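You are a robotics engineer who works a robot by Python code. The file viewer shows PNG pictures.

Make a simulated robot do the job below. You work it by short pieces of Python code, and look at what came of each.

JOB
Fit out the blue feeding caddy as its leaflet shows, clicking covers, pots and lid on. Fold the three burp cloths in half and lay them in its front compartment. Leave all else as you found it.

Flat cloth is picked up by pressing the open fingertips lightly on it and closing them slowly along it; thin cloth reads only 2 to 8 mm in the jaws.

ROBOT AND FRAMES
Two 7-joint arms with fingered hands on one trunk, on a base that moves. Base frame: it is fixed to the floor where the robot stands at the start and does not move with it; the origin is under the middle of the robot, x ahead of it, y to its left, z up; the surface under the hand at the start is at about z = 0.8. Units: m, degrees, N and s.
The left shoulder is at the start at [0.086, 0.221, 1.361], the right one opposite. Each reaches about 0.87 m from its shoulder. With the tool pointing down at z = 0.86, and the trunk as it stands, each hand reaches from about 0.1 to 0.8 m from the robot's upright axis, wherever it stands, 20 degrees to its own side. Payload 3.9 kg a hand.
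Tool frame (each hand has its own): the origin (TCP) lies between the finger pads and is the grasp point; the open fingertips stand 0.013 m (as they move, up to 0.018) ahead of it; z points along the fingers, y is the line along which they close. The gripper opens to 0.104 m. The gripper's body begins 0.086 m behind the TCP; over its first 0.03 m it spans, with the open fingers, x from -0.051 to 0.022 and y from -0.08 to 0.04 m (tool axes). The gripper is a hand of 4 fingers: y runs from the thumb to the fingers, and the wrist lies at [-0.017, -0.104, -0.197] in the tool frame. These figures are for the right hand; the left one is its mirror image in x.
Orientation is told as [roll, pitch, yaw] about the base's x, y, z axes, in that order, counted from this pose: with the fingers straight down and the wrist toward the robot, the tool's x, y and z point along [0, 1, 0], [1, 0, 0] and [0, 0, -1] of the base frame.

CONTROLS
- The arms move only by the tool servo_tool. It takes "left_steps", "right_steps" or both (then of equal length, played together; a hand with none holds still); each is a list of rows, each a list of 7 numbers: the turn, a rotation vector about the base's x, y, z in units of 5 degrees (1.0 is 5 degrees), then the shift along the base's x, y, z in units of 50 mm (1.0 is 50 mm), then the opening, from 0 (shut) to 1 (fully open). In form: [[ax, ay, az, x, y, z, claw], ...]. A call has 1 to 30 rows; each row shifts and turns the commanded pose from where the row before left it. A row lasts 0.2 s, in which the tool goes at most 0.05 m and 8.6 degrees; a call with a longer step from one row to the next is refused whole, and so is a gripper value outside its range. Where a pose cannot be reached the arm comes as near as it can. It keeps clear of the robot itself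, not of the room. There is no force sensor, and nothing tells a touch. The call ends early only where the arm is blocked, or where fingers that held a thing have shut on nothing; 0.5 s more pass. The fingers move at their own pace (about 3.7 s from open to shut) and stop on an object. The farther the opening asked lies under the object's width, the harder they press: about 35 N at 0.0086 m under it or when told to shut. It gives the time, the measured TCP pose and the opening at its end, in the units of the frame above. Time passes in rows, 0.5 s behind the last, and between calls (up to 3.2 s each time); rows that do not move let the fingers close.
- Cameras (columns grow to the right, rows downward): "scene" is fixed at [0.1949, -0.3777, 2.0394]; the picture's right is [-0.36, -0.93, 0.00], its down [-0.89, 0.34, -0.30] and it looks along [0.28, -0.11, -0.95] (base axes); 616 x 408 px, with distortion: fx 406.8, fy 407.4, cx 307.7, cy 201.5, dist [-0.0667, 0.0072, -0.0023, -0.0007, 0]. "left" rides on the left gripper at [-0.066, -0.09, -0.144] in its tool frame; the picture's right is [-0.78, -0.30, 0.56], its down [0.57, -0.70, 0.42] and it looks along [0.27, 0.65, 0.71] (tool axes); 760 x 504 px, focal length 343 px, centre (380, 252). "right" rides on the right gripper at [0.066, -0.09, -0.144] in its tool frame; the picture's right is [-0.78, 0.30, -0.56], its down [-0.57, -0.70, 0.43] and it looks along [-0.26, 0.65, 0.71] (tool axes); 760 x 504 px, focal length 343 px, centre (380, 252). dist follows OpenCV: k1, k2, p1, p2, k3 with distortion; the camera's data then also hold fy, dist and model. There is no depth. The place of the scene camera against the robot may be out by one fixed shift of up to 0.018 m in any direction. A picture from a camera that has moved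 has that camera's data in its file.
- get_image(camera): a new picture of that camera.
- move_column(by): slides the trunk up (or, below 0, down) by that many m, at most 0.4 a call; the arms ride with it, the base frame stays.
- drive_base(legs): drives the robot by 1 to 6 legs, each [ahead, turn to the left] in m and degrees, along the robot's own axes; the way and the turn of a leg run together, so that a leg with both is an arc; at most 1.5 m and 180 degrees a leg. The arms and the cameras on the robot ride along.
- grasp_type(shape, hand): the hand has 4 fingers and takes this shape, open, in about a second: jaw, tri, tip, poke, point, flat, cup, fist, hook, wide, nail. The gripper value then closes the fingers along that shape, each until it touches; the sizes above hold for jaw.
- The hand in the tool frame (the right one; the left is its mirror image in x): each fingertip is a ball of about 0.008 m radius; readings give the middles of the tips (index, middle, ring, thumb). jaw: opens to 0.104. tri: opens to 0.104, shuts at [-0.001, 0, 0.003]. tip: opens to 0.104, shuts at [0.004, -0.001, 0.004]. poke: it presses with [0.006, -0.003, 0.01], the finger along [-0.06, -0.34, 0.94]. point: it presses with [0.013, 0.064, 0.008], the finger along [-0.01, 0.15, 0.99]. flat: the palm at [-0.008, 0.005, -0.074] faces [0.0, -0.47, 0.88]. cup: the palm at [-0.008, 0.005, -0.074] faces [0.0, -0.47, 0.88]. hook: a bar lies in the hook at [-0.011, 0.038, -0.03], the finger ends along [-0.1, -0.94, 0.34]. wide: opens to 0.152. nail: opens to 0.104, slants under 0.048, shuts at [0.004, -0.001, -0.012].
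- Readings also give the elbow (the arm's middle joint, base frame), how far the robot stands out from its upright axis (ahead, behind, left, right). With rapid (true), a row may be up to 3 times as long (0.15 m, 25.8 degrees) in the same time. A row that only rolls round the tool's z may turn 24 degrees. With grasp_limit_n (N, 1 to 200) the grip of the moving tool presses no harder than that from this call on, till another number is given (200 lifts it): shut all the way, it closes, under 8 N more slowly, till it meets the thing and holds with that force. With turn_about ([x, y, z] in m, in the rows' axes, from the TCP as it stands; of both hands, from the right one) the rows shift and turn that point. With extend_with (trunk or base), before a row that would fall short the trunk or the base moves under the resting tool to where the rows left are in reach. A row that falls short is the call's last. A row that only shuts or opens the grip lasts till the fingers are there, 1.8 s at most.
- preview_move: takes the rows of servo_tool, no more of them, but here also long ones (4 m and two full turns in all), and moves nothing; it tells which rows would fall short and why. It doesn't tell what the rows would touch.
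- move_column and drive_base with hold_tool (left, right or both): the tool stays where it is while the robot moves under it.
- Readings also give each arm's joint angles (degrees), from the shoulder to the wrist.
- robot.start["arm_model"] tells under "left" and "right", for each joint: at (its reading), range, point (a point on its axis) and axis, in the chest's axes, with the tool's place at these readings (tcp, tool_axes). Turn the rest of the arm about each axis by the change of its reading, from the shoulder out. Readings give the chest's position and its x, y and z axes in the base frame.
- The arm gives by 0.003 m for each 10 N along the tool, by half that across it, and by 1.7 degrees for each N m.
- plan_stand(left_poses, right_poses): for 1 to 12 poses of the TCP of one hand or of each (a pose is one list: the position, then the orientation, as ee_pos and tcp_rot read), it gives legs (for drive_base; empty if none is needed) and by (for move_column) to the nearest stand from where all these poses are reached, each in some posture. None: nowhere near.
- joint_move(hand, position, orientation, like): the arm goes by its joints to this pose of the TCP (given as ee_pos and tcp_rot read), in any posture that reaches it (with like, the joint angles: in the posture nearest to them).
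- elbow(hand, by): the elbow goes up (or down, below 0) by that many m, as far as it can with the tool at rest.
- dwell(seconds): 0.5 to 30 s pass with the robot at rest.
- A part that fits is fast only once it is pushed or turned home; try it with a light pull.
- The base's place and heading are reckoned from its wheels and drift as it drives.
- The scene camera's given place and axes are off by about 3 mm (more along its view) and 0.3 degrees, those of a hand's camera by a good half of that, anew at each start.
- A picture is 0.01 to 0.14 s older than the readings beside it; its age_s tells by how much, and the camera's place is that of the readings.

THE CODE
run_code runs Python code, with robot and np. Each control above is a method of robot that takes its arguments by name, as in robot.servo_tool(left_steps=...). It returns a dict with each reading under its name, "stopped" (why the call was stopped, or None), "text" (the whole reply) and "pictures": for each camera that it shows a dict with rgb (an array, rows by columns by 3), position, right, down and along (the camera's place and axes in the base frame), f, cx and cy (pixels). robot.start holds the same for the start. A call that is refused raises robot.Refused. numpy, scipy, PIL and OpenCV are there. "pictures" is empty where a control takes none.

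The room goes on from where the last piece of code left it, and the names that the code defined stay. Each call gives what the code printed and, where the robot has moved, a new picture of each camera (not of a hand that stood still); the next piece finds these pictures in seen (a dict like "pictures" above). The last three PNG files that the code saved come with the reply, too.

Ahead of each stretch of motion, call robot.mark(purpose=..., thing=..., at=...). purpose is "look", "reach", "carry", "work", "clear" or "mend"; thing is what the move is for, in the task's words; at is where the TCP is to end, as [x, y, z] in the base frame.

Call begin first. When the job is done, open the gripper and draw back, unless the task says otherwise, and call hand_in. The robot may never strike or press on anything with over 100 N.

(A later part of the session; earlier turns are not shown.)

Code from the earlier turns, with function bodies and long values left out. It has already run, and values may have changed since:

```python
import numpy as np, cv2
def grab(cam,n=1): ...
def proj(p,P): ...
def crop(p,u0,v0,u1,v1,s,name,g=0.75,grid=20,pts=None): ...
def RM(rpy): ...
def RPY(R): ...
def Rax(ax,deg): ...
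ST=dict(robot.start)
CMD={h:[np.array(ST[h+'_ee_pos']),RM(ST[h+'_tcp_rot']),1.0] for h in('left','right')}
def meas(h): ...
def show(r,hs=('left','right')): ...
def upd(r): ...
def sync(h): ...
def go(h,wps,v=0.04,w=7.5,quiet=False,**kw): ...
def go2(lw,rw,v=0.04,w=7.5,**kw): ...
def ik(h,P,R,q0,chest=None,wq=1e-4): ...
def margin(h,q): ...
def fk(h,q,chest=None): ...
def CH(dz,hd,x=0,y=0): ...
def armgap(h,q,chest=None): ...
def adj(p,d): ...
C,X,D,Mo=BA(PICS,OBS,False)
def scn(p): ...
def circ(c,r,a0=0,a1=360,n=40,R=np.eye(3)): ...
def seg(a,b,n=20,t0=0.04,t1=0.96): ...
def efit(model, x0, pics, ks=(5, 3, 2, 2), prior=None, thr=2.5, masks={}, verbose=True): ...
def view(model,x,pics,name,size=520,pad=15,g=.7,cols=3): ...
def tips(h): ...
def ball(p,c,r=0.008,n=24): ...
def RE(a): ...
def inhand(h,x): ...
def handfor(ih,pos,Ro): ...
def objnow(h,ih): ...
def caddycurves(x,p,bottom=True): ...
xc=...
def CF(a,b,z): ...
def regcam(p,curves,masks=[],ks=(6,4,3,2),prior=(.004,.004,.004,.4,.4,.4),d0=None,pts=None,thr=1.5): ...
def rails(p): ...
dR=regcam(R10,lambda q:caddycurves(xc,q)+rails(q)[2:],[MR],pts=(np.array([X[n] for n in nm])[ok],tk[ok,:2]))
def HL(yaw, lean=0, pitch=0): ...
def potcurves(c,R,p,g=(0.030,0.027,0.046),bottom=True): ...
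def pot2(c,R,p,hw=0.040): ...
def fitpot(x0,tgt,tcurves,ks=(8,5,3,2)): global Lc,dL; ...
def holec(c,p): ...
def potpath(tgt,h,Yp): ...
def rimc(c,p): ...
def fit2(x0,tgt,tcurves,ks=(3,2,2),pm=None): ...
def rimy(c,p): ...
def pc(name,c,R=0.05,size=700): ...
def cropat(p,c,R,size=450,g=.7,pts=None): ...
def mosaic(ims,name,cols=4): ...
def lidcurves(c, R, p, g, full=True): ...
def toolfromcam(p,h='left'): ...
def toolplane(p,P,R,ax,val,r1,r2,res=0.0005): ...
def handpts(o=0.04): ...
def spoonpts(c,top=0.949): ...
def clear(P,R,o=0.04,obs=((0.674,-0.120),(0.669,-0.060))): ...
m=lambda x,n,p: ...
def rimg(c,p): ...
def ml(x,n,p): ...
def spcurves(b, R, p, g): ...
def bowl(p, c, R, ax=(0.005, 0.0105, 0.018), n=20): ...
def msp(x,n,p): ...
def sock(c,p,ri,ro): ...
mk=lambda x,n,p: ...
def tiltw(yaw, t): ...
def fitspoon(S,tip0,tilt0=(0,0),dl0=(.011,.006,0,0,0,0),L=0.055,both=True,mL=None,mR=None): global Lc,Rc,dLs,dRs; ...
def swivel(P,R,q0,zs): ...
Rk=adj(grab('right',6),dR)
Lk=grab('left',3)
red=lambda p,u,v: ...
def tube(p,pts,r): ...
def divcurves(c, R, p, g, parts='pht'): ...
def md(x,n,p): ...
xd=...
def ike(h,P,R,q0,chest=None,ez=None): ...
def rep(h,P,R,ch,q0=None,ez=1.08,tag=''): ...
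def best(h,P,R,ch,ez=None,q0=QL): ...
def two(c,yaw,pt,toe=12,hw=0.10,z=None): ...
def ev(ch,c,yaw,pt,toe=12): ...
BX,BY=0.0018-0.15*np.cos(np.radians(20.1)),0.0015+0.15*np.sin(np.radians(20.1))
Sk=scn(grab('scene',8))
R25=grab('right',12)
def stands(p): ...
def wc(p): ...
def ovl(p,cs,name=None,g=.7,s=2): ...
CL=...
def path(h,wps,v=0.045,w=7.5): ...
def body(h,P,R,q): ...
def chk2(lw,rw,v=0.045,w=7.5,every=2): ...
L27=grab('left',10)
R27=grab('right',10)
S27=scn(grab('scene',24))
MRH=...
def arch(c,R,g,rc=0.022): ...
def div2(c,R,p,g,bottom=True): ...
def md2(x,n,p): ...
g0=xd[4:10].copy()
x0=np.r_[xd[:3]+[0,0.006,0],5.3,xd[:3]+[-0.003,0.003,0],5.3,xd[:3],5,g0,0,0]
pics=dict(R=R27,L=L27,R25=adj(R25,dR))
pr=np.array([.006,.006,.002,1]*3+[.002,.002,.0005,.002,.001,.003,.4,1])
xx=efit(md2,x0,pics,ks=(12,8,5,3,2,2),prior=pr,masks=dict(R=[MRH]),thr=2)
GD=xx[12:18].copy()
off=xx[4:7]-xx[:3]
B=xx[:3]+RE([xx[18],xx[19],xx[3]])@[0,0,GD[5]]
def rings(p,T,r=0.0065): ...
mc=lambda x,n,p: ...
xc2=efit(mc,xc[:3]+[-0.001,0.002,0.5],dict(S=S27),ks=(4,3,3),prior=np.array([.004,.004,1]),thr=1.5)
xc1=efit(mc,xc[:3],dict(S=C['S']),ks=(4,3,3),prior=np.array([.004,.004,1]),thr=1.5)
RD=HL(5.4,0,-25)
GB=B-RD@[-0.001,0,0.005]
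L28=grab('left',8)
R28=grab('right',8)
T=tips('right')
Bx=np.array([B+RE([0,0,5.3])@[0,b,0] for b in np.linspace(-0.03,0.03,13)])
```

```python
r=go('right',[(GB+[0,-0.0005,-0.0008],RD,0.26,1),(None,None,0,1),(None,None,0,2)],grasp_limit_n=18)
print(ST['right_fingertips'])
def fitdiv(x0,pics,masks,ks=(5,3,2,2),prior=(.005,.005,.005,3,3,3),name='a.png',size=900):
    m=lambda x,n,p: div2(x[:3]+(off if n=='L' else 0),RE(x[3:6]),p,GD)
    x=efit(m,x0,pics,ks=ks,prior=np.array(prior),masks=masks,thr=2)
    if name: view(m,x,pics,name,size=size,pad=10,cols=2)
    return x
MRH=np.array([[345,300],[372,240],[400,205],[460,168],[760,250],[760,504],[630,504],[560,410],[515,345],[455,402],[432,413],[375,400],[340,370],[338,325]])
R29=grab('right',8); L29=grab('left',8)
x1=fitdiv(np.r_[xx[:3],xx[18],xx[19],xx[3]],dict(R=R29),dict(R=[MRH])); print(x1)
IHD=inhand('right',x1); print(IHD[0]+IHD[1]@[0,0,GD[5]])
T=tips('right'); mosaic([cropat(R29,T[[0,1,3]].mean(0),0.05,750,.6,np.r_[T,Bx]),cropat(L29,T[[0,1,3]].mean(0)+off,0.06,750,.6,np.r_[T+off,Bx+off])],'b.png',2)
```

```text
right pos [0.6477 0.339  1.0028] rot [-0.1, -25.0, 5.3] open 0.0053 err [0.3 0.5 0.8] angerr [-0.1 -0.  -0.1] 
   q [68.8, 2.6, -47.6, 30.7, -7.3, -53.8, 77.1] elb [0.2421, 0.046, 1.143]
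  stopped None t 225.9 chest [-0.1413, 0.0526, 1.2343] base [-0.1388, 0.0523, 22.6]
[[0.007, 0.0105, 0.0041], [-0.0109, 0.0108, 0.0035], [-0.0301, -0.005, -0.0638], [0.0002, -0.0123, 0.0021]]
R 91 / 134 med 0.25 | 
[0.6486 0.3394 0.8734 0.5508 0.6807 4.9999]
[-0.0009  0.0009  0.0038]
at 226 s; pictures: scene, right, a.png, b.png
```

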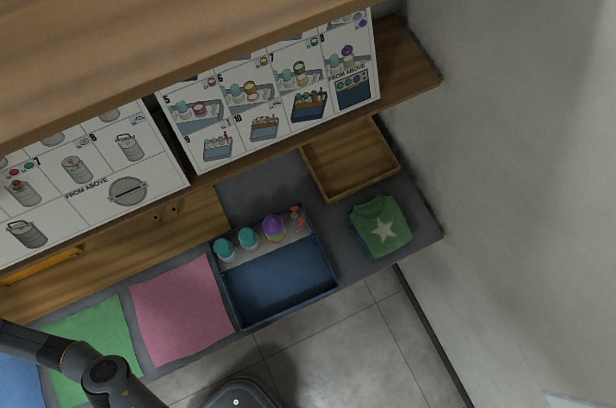

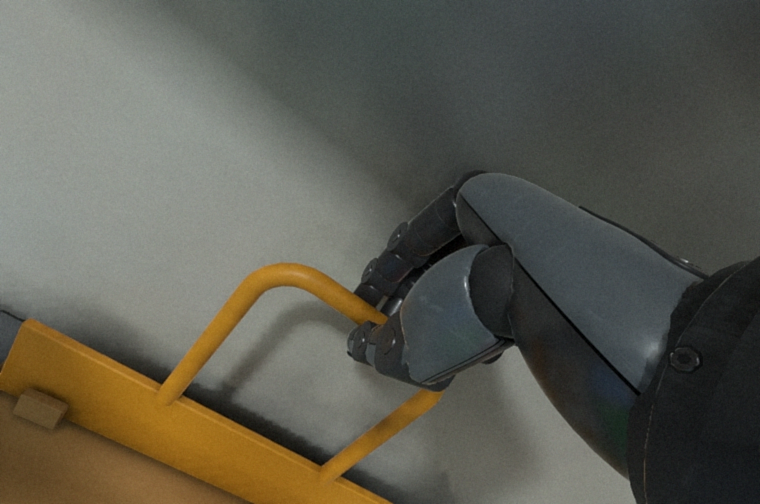

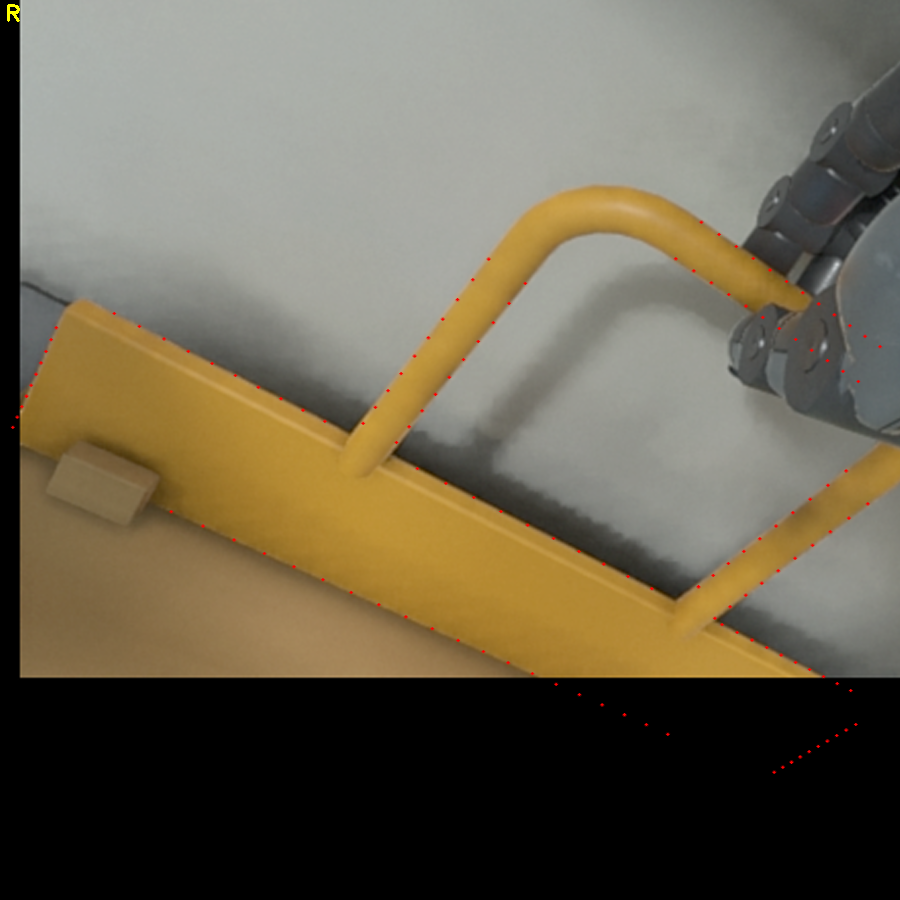

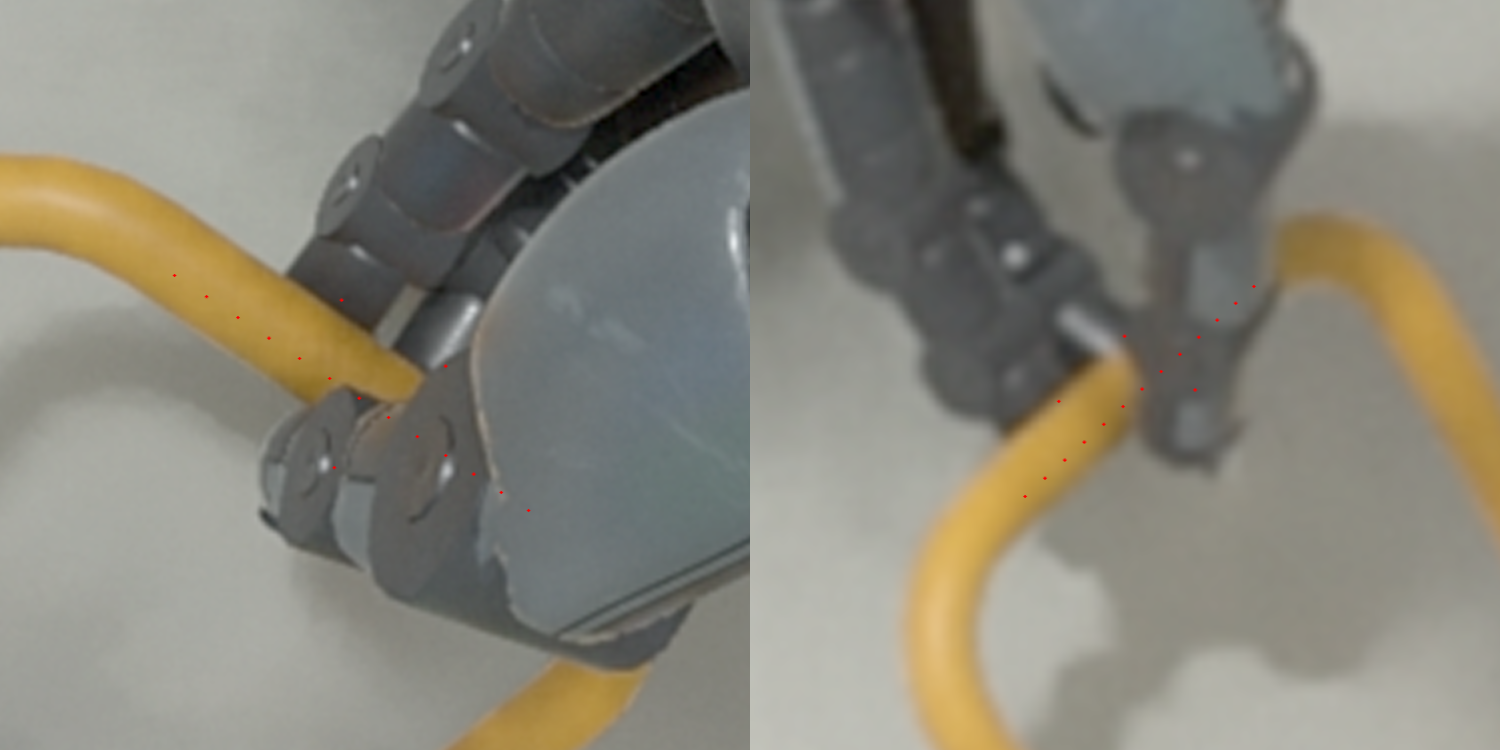

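```python
robot.mark(purpose='carry',thing='orange divider',at=[0.435,-0.34,1.0])
P0=CMD['right'][0].copy()
r=go('right',[(P0+[0,0,0.008],RD,0,1),(P0+[0,0,0.018],RD,0,1),(P0+[-0.001,0,0.027],RD,0,1)])
print(ST['right_fingertips'],armgap('right',ST['right_joint angles'])[0])
R30=grab('right',8); L30=grab('left',8)
x2=fitdiv(objnow('right',IHD),dict(R=R30,L=L30),dict(R=[MRH]),ks=(10,6,3,2,2)); print(x2,objnow('right',IHD))
IHD2=inhand('right',x2); print(IHD2[0]+IHD2[1]@[0,0,GD[5]])
```

```text
right pos [0.6461 0.3394 1.0301] rot [-0.1, -25.0, 5.3] open 0.0053 err [-0.3  0.9  1.1] angerr [-0.1 -0.  -0.1] 
   q [69.3, 4.1, -45.4, 35.4, -6.4, -57.4, 73.9] elb [0.2481, 0.0408, 1.1471]
  stopped None t 226.9 chest [-0.1415, 0.0527, 1.2343] base [-0.1388, 0.0523, 22.6]
[[0.007, 0.0105, 0.0041], [-0.0109, 0.0108, 0.0035], [-0.0301, -0.005, -0.0638], [0.0002, -0.0123, 0.0021]] 0.013
R 90 / 134 med 0.24 | L 127 / 134 med 0.54 | 
[0.6453 0.3397 0.9005 0.3468 1.6644 4.2645] [0.647  0.3398 0.9007 0.5508 0.6807 4.9999]
[-0.0005  0.0012  0.0042]
at 227 s; pictures: scene, right, a.png
```

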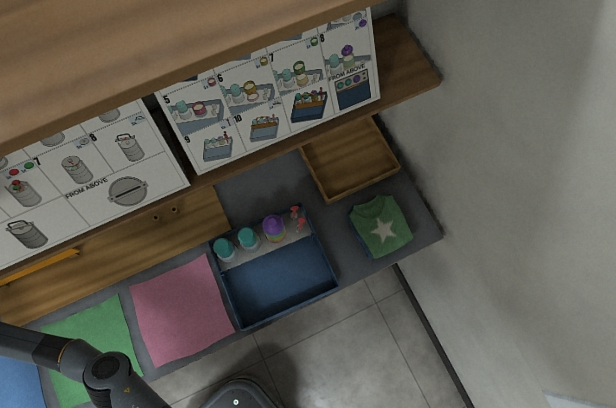

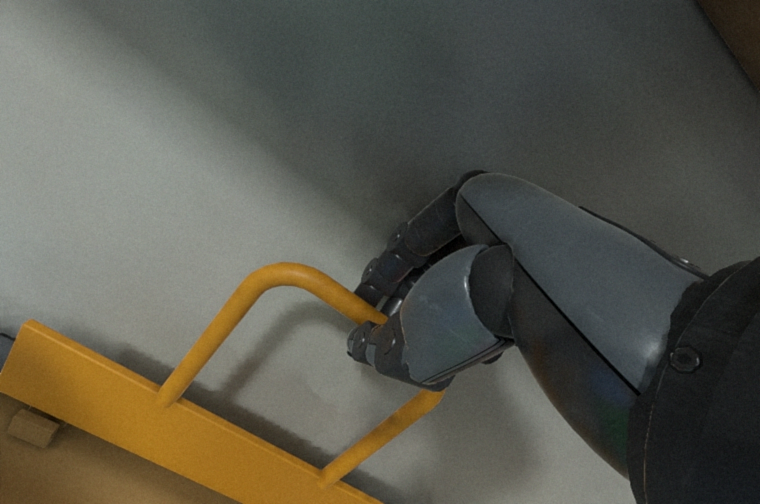

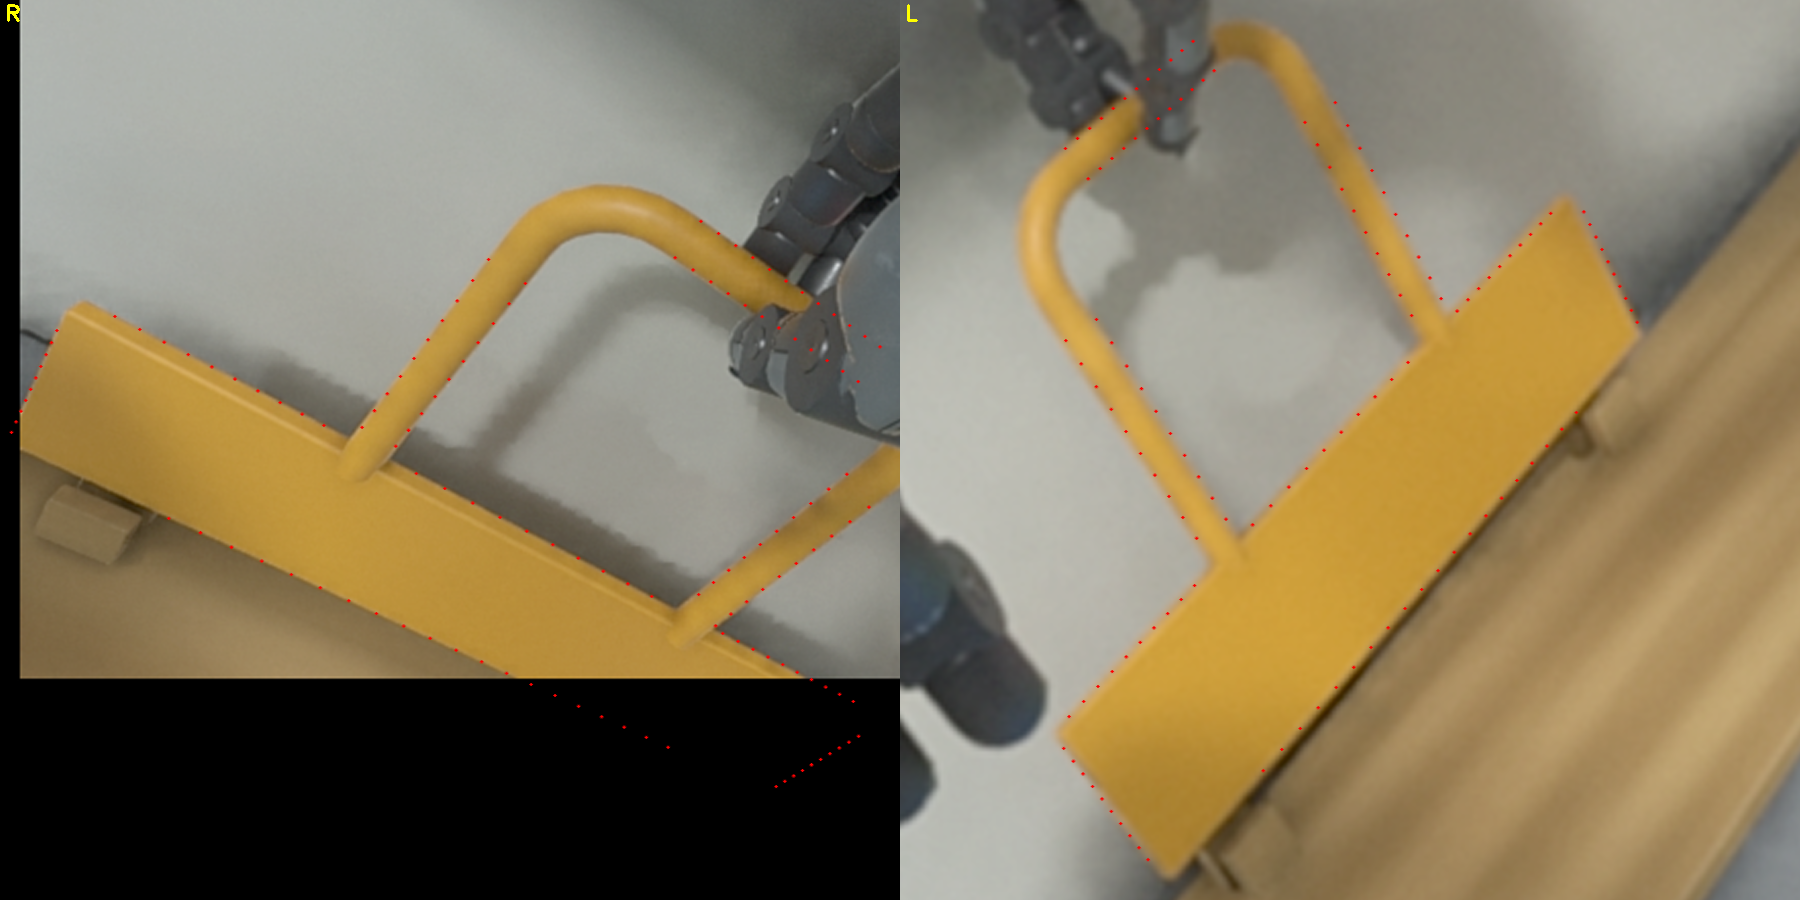

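```python
IHD=IHD2
def RDy(y): return Rax([0,0,1],y-5.4)@RD
w1=[([0.56,0.34,1.037],RDy(8),0),([0.47,0.34,1.07],RDy(17),0),([0.42,0.335,1.085],RDy(22),0)]
a=path('right',w1,0.035)
for A in a: print(A[0].round(3),'m%.0f'%margin('right',A[2]),A[2].round(),armgap('right',A[2])[0])
qr=a[-1][2]; ql=np.array(ST['left_joint angles'])
for hd in(22,10,0,-12):
    ch=CH(-0.12,hd,BX,BY); print(hd,'L',fk('left',ql,ch)[0].round(3),armgap('left',ql,ch)[0],'R',fk('right',qr,ch)[0].round(3),armgap('right',qr,ch)[0])
ch=CH(-0.12,-12,BX,BY); q=qr
for P,y in(([0.45,-0.07,1.085],-5),([0.425,-0.14,1.085],3),([0.425,-0.25,1.085],3),([0.425,-0.345,1.085],3),([0.433,-0.345,1.0],3)):
    q,e=ik('right',np.array(P),RDy(y),q,ch,wq=3e-4); print(P,round(e,3),q.round(),round(margin('right',q)),fk('right',q,ch)[2][3].round(2))
```

```text
[0.618 0.339 1.032] m30 [ 63.   7. -45.  49.  -9. -64.  72.] 0.027
[0.589 0.34  1.034] m31 [ 59.   8. -44.  59. -10. -69.  71.] 0.047
[0.56  0.34  1.037] m32 [ 56.   9. -45.  67. -12. -74.  71.] 0.07
[0.53  0.34  1.048] m33 [ 53.  10. -45.  76. -12. -77.  68.] 0.093
[0.5   0.34  1.059] m34 [ 50.  11. -45.  83. -11. -80.  65.] 0.118
[0.47 0.34 1.07] m32 [ 48.  12. -46.  90. -11. -83.  63.] 0.143
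[0.445 0.337 1.078] m30 [ 47.  12. -46.  96. -11. -85.  61.] 0.165
[0.42  0.335 1.085] m28 [ 45.  12. -47. 101. -11. -87.  60.] 0.187
22 L [0.427 0.556 0.999] 0.143 R [0.425 0.33  1.084] 0.183
10 L [0.519 0.427 0.999] 0.05 R [0.47  0.207 1.084] 0.16
0 L [0.574 0.307 0.999] 0.011 R [0.488 0.099 1.084] 0.155
-12 L [0.611 0.153 0.999] 0.009 R [ 0.484 -0.033  1.084] 0.167
[0.45, -0.07, 1.085] 0.0 [ 37.  21. -43. 115.  -5. -83.  52.] 29 [ 0.07 -0.28  1.03]
[0.425, -0.14, 1.085] 0.0 [ 28.  32. -33. 126.   8. -74.  41.] 18 [ 0.02 -0.34  1.02]
[0.425, -0.25, 1.085] 0.0 [ 20.  41. -17. 125.  24. -65.  30.] 19 [-0.03 -0.38  1.04]
[0.425, -0.345, 1.085] 0.0 [ 16.  47.  -6. 119.  39. -59.  19.] 25 [-0.06 -0.4   1.05]
[0.433, -0.345, 1.0] 0.0 [ 11.  42. -11. 113.  32. -49.  16.] 31 [-0.08 -0.38  1.03]
at 227 s; pictures: none, as the robot has not moved
```

```python
r=go2([([0.405,0.575,0.96],None,0.5,4)],w1,v=0.035)
ql=np.array(ST['left_joint angles']); g=min(armgap('left',ql,CH(-0.12,hd,BX,BY))[0] for hd in(10,0,-6,-12)); print(g,ST['right_opening'])
if g>0.025 and ST['right_opening']>0.003 and not r['stopped']:
    r=upd(robot.drive_base(legs=[[0,-34]])); sync('left'); sync('right'); show(r)
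R31=grab('right',8); L31=grab('left',8)
x3=fitdiv(objnow('right',IHD),dict(R=R31),dict(R=[MRH]),ks=(10,6,3,2,2),name=None); print(x3,objnow('right',IHD))
```

```text
left pos [0.4059 0.5747 0.9598] rot [-5.9, -25.9, -28.1] open 0.0506 err [ 0.9 -0.3 -0.2] angerr [ 0.1  0.  -0.1] 
   q [40.0, 46.6, -18.2, 64.6, 104.7, -60.7, -56.4] elb [-0.0468, 0.527, 1.1081]
right pos [0.4201 0.3352 1.0856] rot [-0.2, -25.1, 21.9] open 0.005 err [0.1 0.2 0.6] angerr [-0.1 -0.2 -0.2] 
   q [46.8, 14.0, -48.5, 101.6, -9.2, -87.6, 61.7] elb [0.2342, -0.05, 1.0551]
  stopped None t 229.1 chest [-0.1412, 0.0526, 1.234] base [-0.1388, 0.0523, 22.6]
0.045 0.005
left pos [0.6058 0.171  0.9596] rot [-5.9, -25.9, -62.8] open 0.0506 err [0. 0. 0.] angerr [0. 0. 0.] 
   q [40.0, 46.6, -18.2, 64.5, 104.6, -60.7, -56.4] elb [0.207, 0.3879, 1.108]
right pos [ 0.4814 -0.0341  1.0858] rot [-0.3, -25.1, -12.8] open 0.005 err [0. 0. 0.] angerr [0. 0. 0.] 
   q [46.8, 14.0, -48.5, 101.5, -9.2, -87.5, 61.7] elb [0.109, -0.2462, 1.0549]
  stopped None t 231.2 chest [-0.1413, 0.0531, 1.234] base [-0.1434, 0.0518, -12.0]
R 81 / 134 med 0.25 | 
[  0.4794  -0.0329   0.9571   0.4129   1.6712 -14.4341] [  0.4808  -0.034    0.9562   0.1675   1.561  -13.9253]
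at 231 s; pictures: scene, right, left
```

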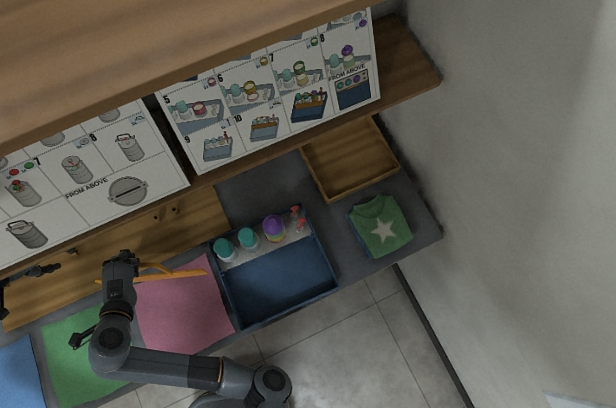

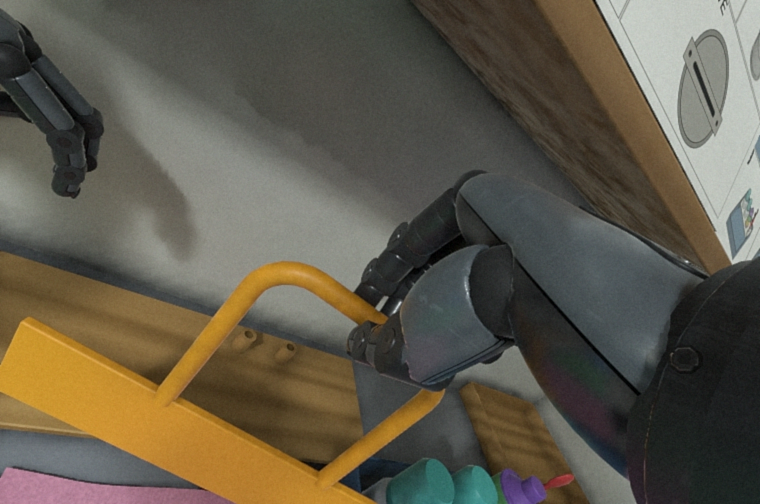

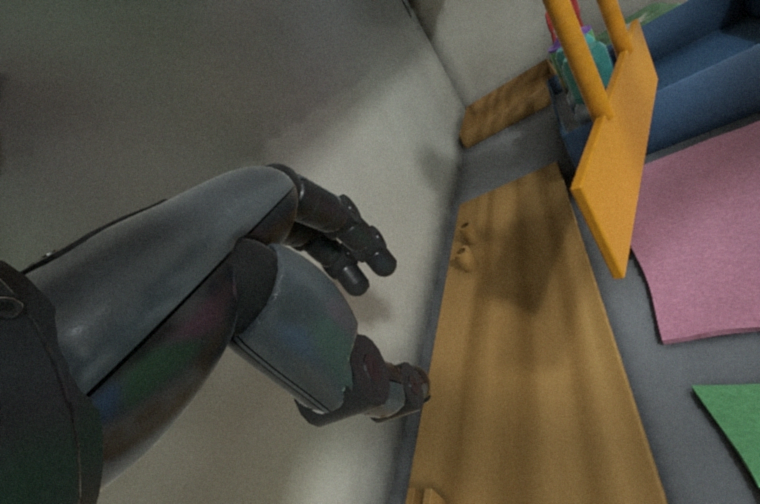

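```python
IHD=inhand('right',x3)
S31=scn(grab('scene',12))
def divS(c,R,p,g):
    L,H,t,w,r,hb=g; W=lambda a,b,z:np.array(c)+R@[a,b,z]; v=R.T@(p['position']-np.array(c)); s=np.sign(v[0]); cs=[]
    for b0,b1 in((-L+.004,-w-.015),(w+.015,L-.004)): cs+=[seg(W(-s*t,b0,0),W(-s*t,b1,0),10),seg(W(s*t,b0,-H),W(s*t,b1,-H),10)]
    return cs+[seg(W(-s*t,e*L,0),W(s*t,e*L,-H),4) for e in(-1,1)]
cs=div2(x3[:3],RE(x3[3:]),S31,GD)
mosaic([cropat(S31,x3[:3],0.18,1100,.7,np.vstack(cs))],'a.png',1)
ovl(R31,stands(R31)+[circ([0.486,-0.238,0.944],0.02),circ([0.492,-0.31,0.944],0.02),circ([0.4935,-0.386,0.962],0.012),CL],'b.png')
```

```text
at 231 s; pictures: a.png, b.png
```

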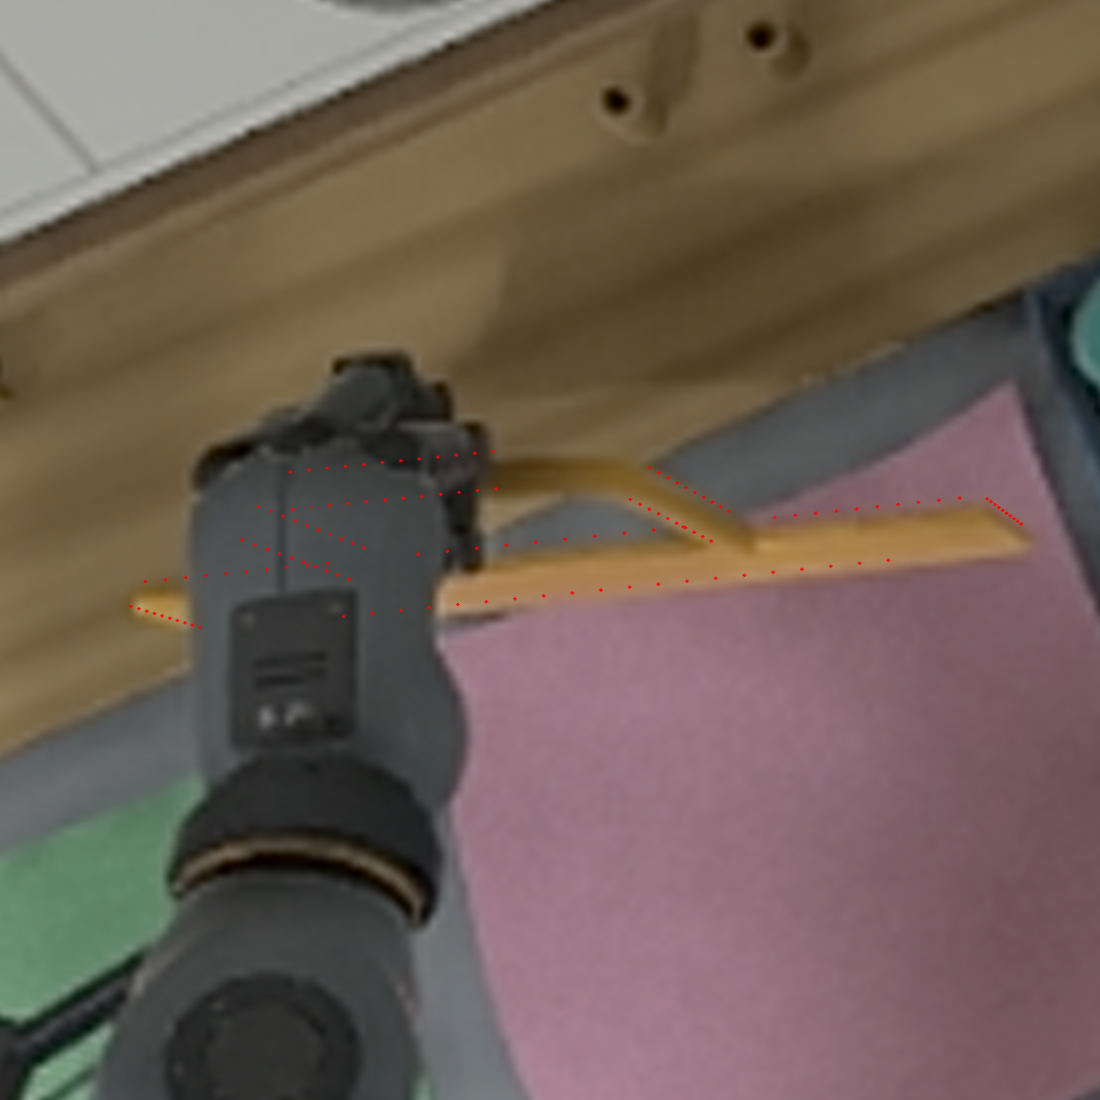

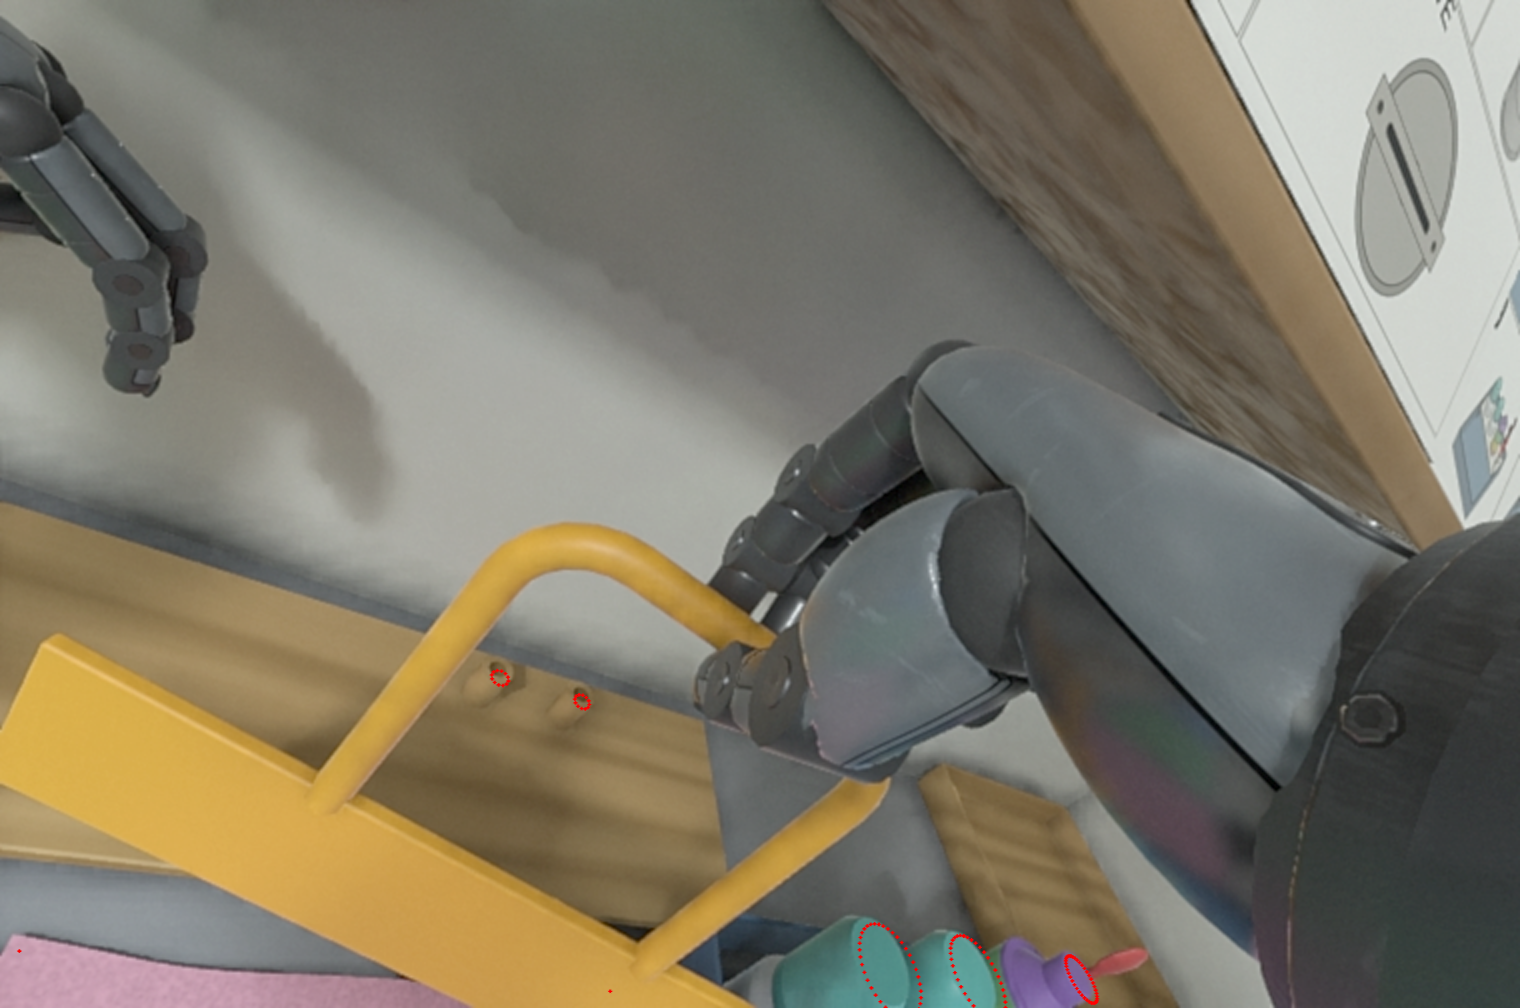

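```python
def fakecam(h,P,R):
    Pm,Rm=meas(h); p0=L31 if h=='left' else R31; M=R@Rm.T; q={k:v for k,v in p0.items() if k in('rgb','f','cx','cy')}
    q['position']=np.array(P)+M@(np.array(p0['position'])-Pm)
    for k in('right','down','along'): q[k]=M@p0[k]
    return q
xc_old=xc.copy(); xc[:3]=[0.4045,-0.3505,3.0]
key=np.array([CF(0.032,0.144,0.87),CF(0.032,-0.144,0.87),CF(0.032,0.144,0.945),CF(0.032,-0.144,0.945),CF(0.032,0,1.07),CF(-0.136,0.148,0.872),CF(-0.136,-0.148,0.872)])
for P,rp in(([0.43,-0.085,0.955],[-8,-22,-38]),([0.44,-0.09,0.94],[-5,-20,-48]),([0.45,-0.10,0.93],[0,-15,-52])):
    q=fakecam('left',P,RM(rp)); print(q['position'].round(3),proj(q,key).round().tolist())
PLo,RLo=np.array([0.44,-0.085,0.94]),RM([-5,-20,-48])
Ph,Rh=handfor(IHD,CF(0.030,0,0.9455)+[0.003,0.003,0],RE([0.2,0.45,3.0])); print(Ph,RPY(Rh))
rw=[([0.445,-0.075,1.085],RDy(-2),0,2),([0.428,-0.15,1.085],Rh,0,2),(np.r_[Ph[0]-0.006,-0.30,1.085],Rh,0,4),(Ph+[-0.002,0,0.006],Rh,0,2),(Ph,Rh,0,1)]
lw=[([0.58,0.14,0.957],None,0.5,3),([0.50,0.03,0.95],RM([-5,-23,-55]),0.5,4),(PLo,RLo,0.5,4)]
chk2(lw,rw)
```

```text
[ 0.291 -0.035  1.062] [[533.0, 273.0], [624.0, 95.0], [497.0, 195.0], [609.0, 29.0], [516.0, -71.0], [951.0, 303.0], [879.0, 18.0]]
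[ 0.309 -0.025  1.05 ] [[514.0, 252.0], [565.0, 82.0], [471.0, 175.0], [545.0, 20.0], [452.0, -83.0], [909.0, 214.0], [772.0, -8.0]]
[ 0.321 -0.043  1.046] [[508.0, 232.0], [542.0, 41.0], [456.0, 155.0], [516.0, -26.0], [405.0, -141.0], [942.0, 154.0], [756.0, -80.0]]
[ 0.437  -0.3462  1.0742] [ -0.5763 -26.3143   4.7579]
0 L [0.6  0.16 0.96] e0.000 m56 sh0.048 | R [ 0.46 -0.05  1.09] e0.000 m31 sh0.191 | gap 0.212
2 L [0.58 0.14 0.96] e0.000 m60 sh0.052 | R [ 0.44 -0.11  1.08] e0.000 m22 sh0.225 | gap 0.244
4 L [0.54 0.09 0.95] e0.000 m50 sh0.081 | R [ 0.43 -0.19  1.08] e0.000 m19 sh0.240 | gap 0.249
6 L [0.5  0.03 0.95] e0.000 m39 sh0.112 | R [ 0.43 -0.26  1.08] e0.000 m21 sh0.245 | gap 0.257
8 L [ 0.47 -0.03  0.94] e0.000 m36 sh0.133 | R [ 0.43 -0.32  1.08] e0.000 m25 sh0.248 | gap 0.257
10 L [ 0.44 -0.08  0.94] e0.000 m37 sh0.160 | R [ 0.44 -0.35  1.07] e0.000 m28 sh0.247 | gap 0.223
[ 24.  25. -38. 107.  25. -51.  19.] [ 17.  54. -12. 116.  40. -50.  22.]
at 231 s; pictures: none, as the robot has not moved
```

```python
PLo,RLo=np.array([0.47,-0.085,0.94]),RM([-3,-20,-60])
q=fakecam('left',PLo,RLo); print(q['position'].round(3),proj(q,key).round().tolist())
lw=[([0.585,0.14,0.957],None,0.5,3),([0.52,0.03,0.95],RM([-5,-23,-61]),0.5,4),(PLo,RLo,0.5,4)]
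r=go2(lw,rw,v=0.045)
def snap3():
    global Lk,Rk,Sk
    Lk=grab('left',12); Rk=grab('right',8); Sk=scn(grab('scene',20))
snap3()
```

```text
[0.351 0.002 1.048] [[526.0, 237.0], [524.0, 91.0], [481.0, 159.0], [500.0, 36.0], [423.0, -66.0], [893.0, 135.0], [688.0, -0.0]]
left pos [ 0.4699 -0.0854  0.9401] rot [-2.8, -19.9, -59.9] open 0.0506 err [-0.1 -0.4  0.1] angerr [ 0.2 -0.1  0.2] 
   q [34.2, 33.6, -42.0, 100.3, 47.0, -43.4, 4.8] elb [0.1849, 0.3369, 1.0449]
right pos [ 0.4364 -0.3467  1.0739] rot [-0.5, -26.2, 4.5] open 0.005 err [-0.6 -0.5 -0.3] angerr [ 0.1  0.1 -0.2] 
   q [17.1, 53.6, -11.6, 116.0, 39.7, -50.6, 22.0] elb [-0.067, -0.42, 1.0769]
  stopped None t 234.0 chest [-0.1414, 0.0526, 1.2345] base [-0.1434, 0.0518, -12.0]
at 234 s; pictures: scene, right, left
```

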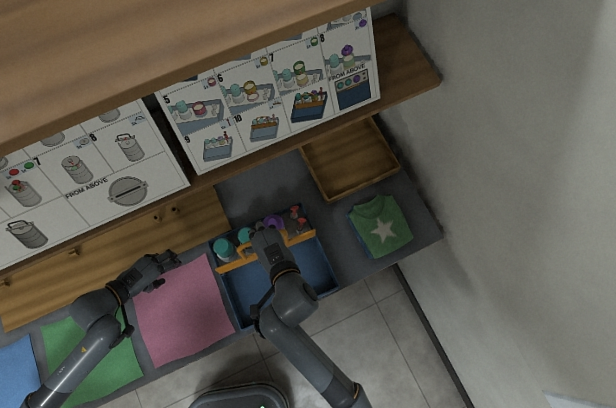

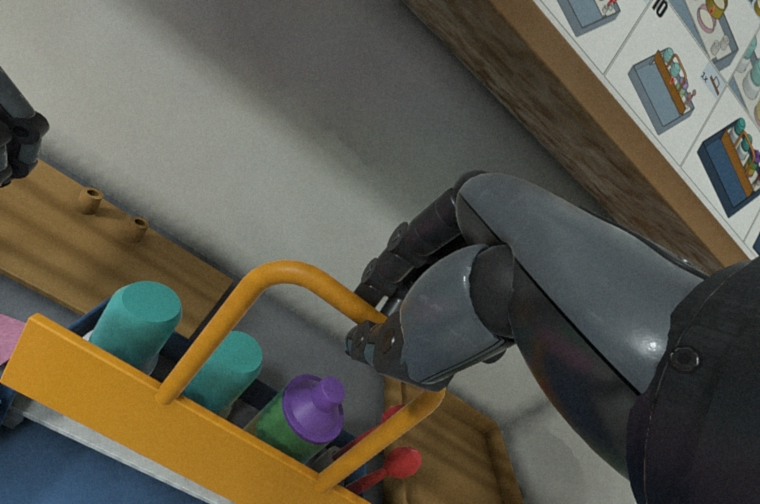

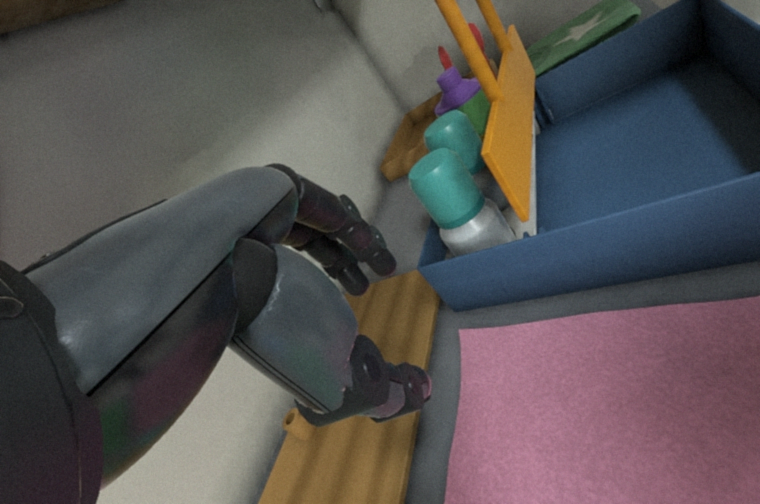

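```python
crop(Lk,480,180,570,260,9,'a.png',g=0.55,grid=10); crop(Lk,500,55,590,145,8,'b.png',g=0.5,grid=10)
cs=caddycurves(xc,Lk)+rails(Lk)
ovl(adj(Lk,[0.004,0.004,0,0,0,0]),cs,'c.png',g=.6)
```

```text
at 234 s; pictures: a.png, b.png, c.png
```

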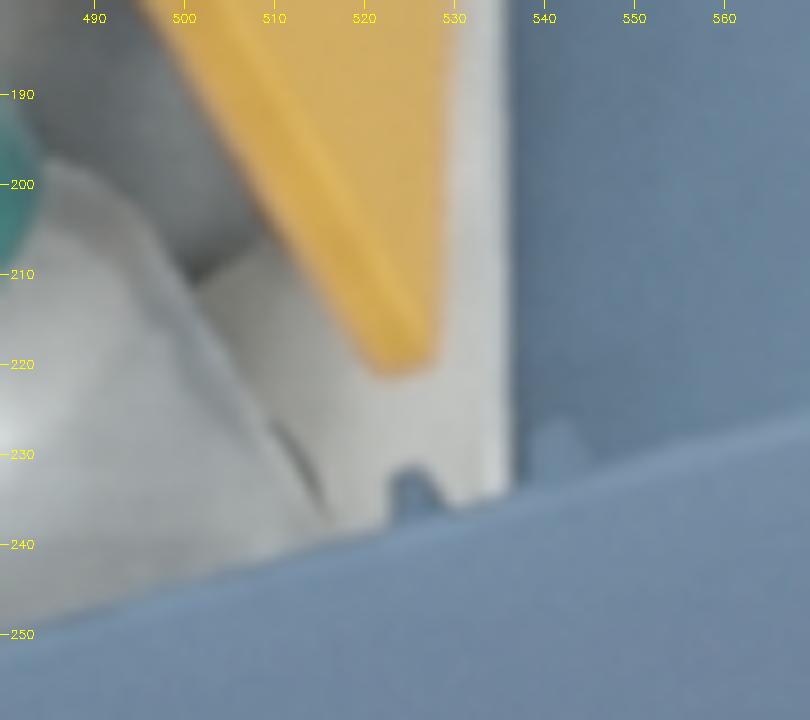

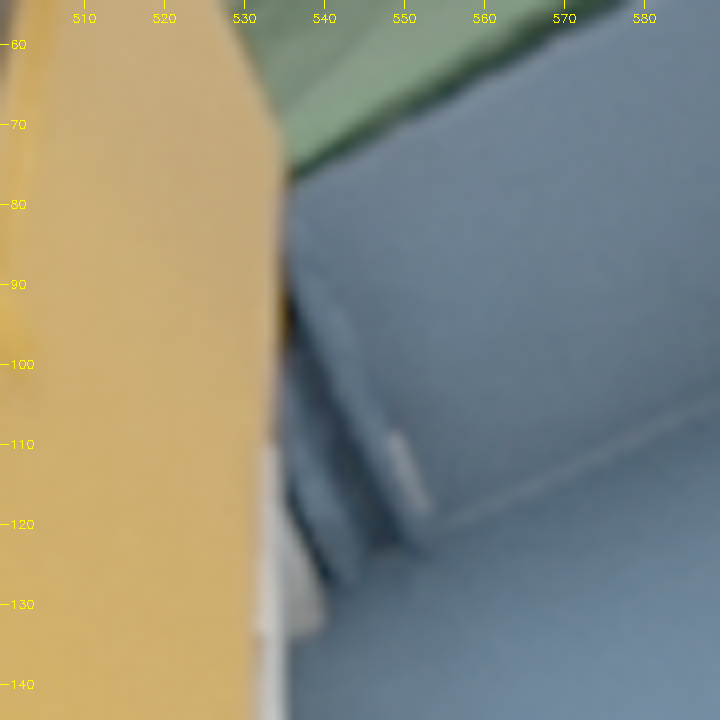

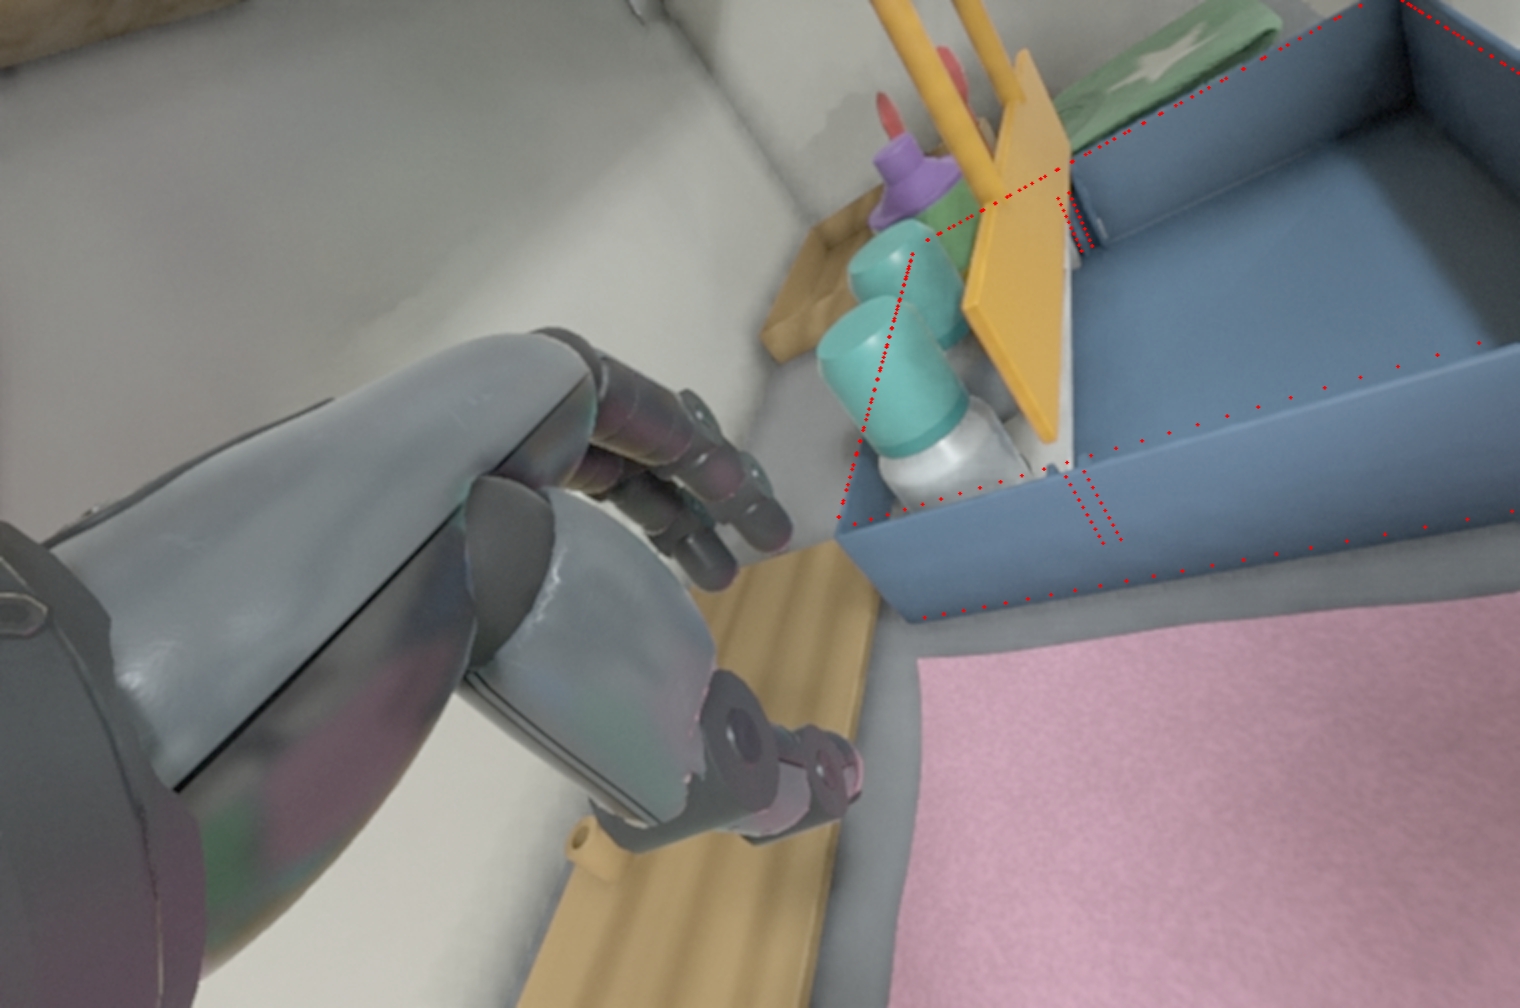

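```python
A2,B2,ZT,ZB,TW=xc[3]/2,xc[4]/2,xc[5],xc[6],xc[7]
def cadL(p):
    F=CF; cs=[seg(F(-0.06,B2-TW,ZT),F(0.018,B2-TW,ZT),20),seg(F(0.048,B2-TW,ZT),F(0.125,B2-TW,ZT),20),seg(F(-0.09,B2,ZB),F(0.13,B2,ZB),25),
        seg(F(-0.13,-B2,ZT),F(0.02,-B2,ZT),25),seg(F(-A2,-0.14,ZT),F(-A2,-0.05,ZT),12),seg(F(A2,B2,ZB+.004),F(A2,B2,ZT-.004),12),seg(F(A2,0.09,ZT),F(A2,B2-.005,ZT),8),
        seg(F(-A2+TW,-B2+TW,0.815),F(-A2+TW,-B2+TW,0.865),8)]
    return cs
L32,R32,S32=Lk,Rk,Sk
dLc=regcam(Lk,cadL,ks=(10,6,4,3,2),prior=(.005,.005,.003,.5,.5,.7),d0=[.004,.001,-.001,0,0,0],thr=1.2); Lc=adj(Lk,dLc)
def railm(p,a0=0.032,w=0.00375,t=0.003,d=0.008,zt=0.869):
    o=[]
    for s in(-1,1):
        for a in(a0-w-t,a0-w,a0+w,a0+w+t):
            o.append(seg(CF(a,s*(B2-TW-d),0.808),CF(a,s*(B2-TW-d),zt),14)); o.append(seg(CF(a,s*(B2-TW-d),zt),CF(a,s*(B2-TW),zt),4))
    return o
ovl(Lc,cadL(Lc),'c.png',g=.6)
P=np.vstack(railm(Lc))
mosaic([cropat(Lc,CF(0.032,0.14,0.87),0.025,750,.5,P),cropat(Lc,CF(0.032,-0.14,0.845),0.045,750,.45,P),cropat(Rk,CF(0.032,0.14,0.85)+[0.003,0.003,0],0.045,750,.5,P+[0.003,0.003,0])],'a.png',3)
```

```text
reg [ 0.6 -4.8  2.7] [ 0.9  -0.33  0.9 ] n 120
at 234 s; pictures: c.png
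```

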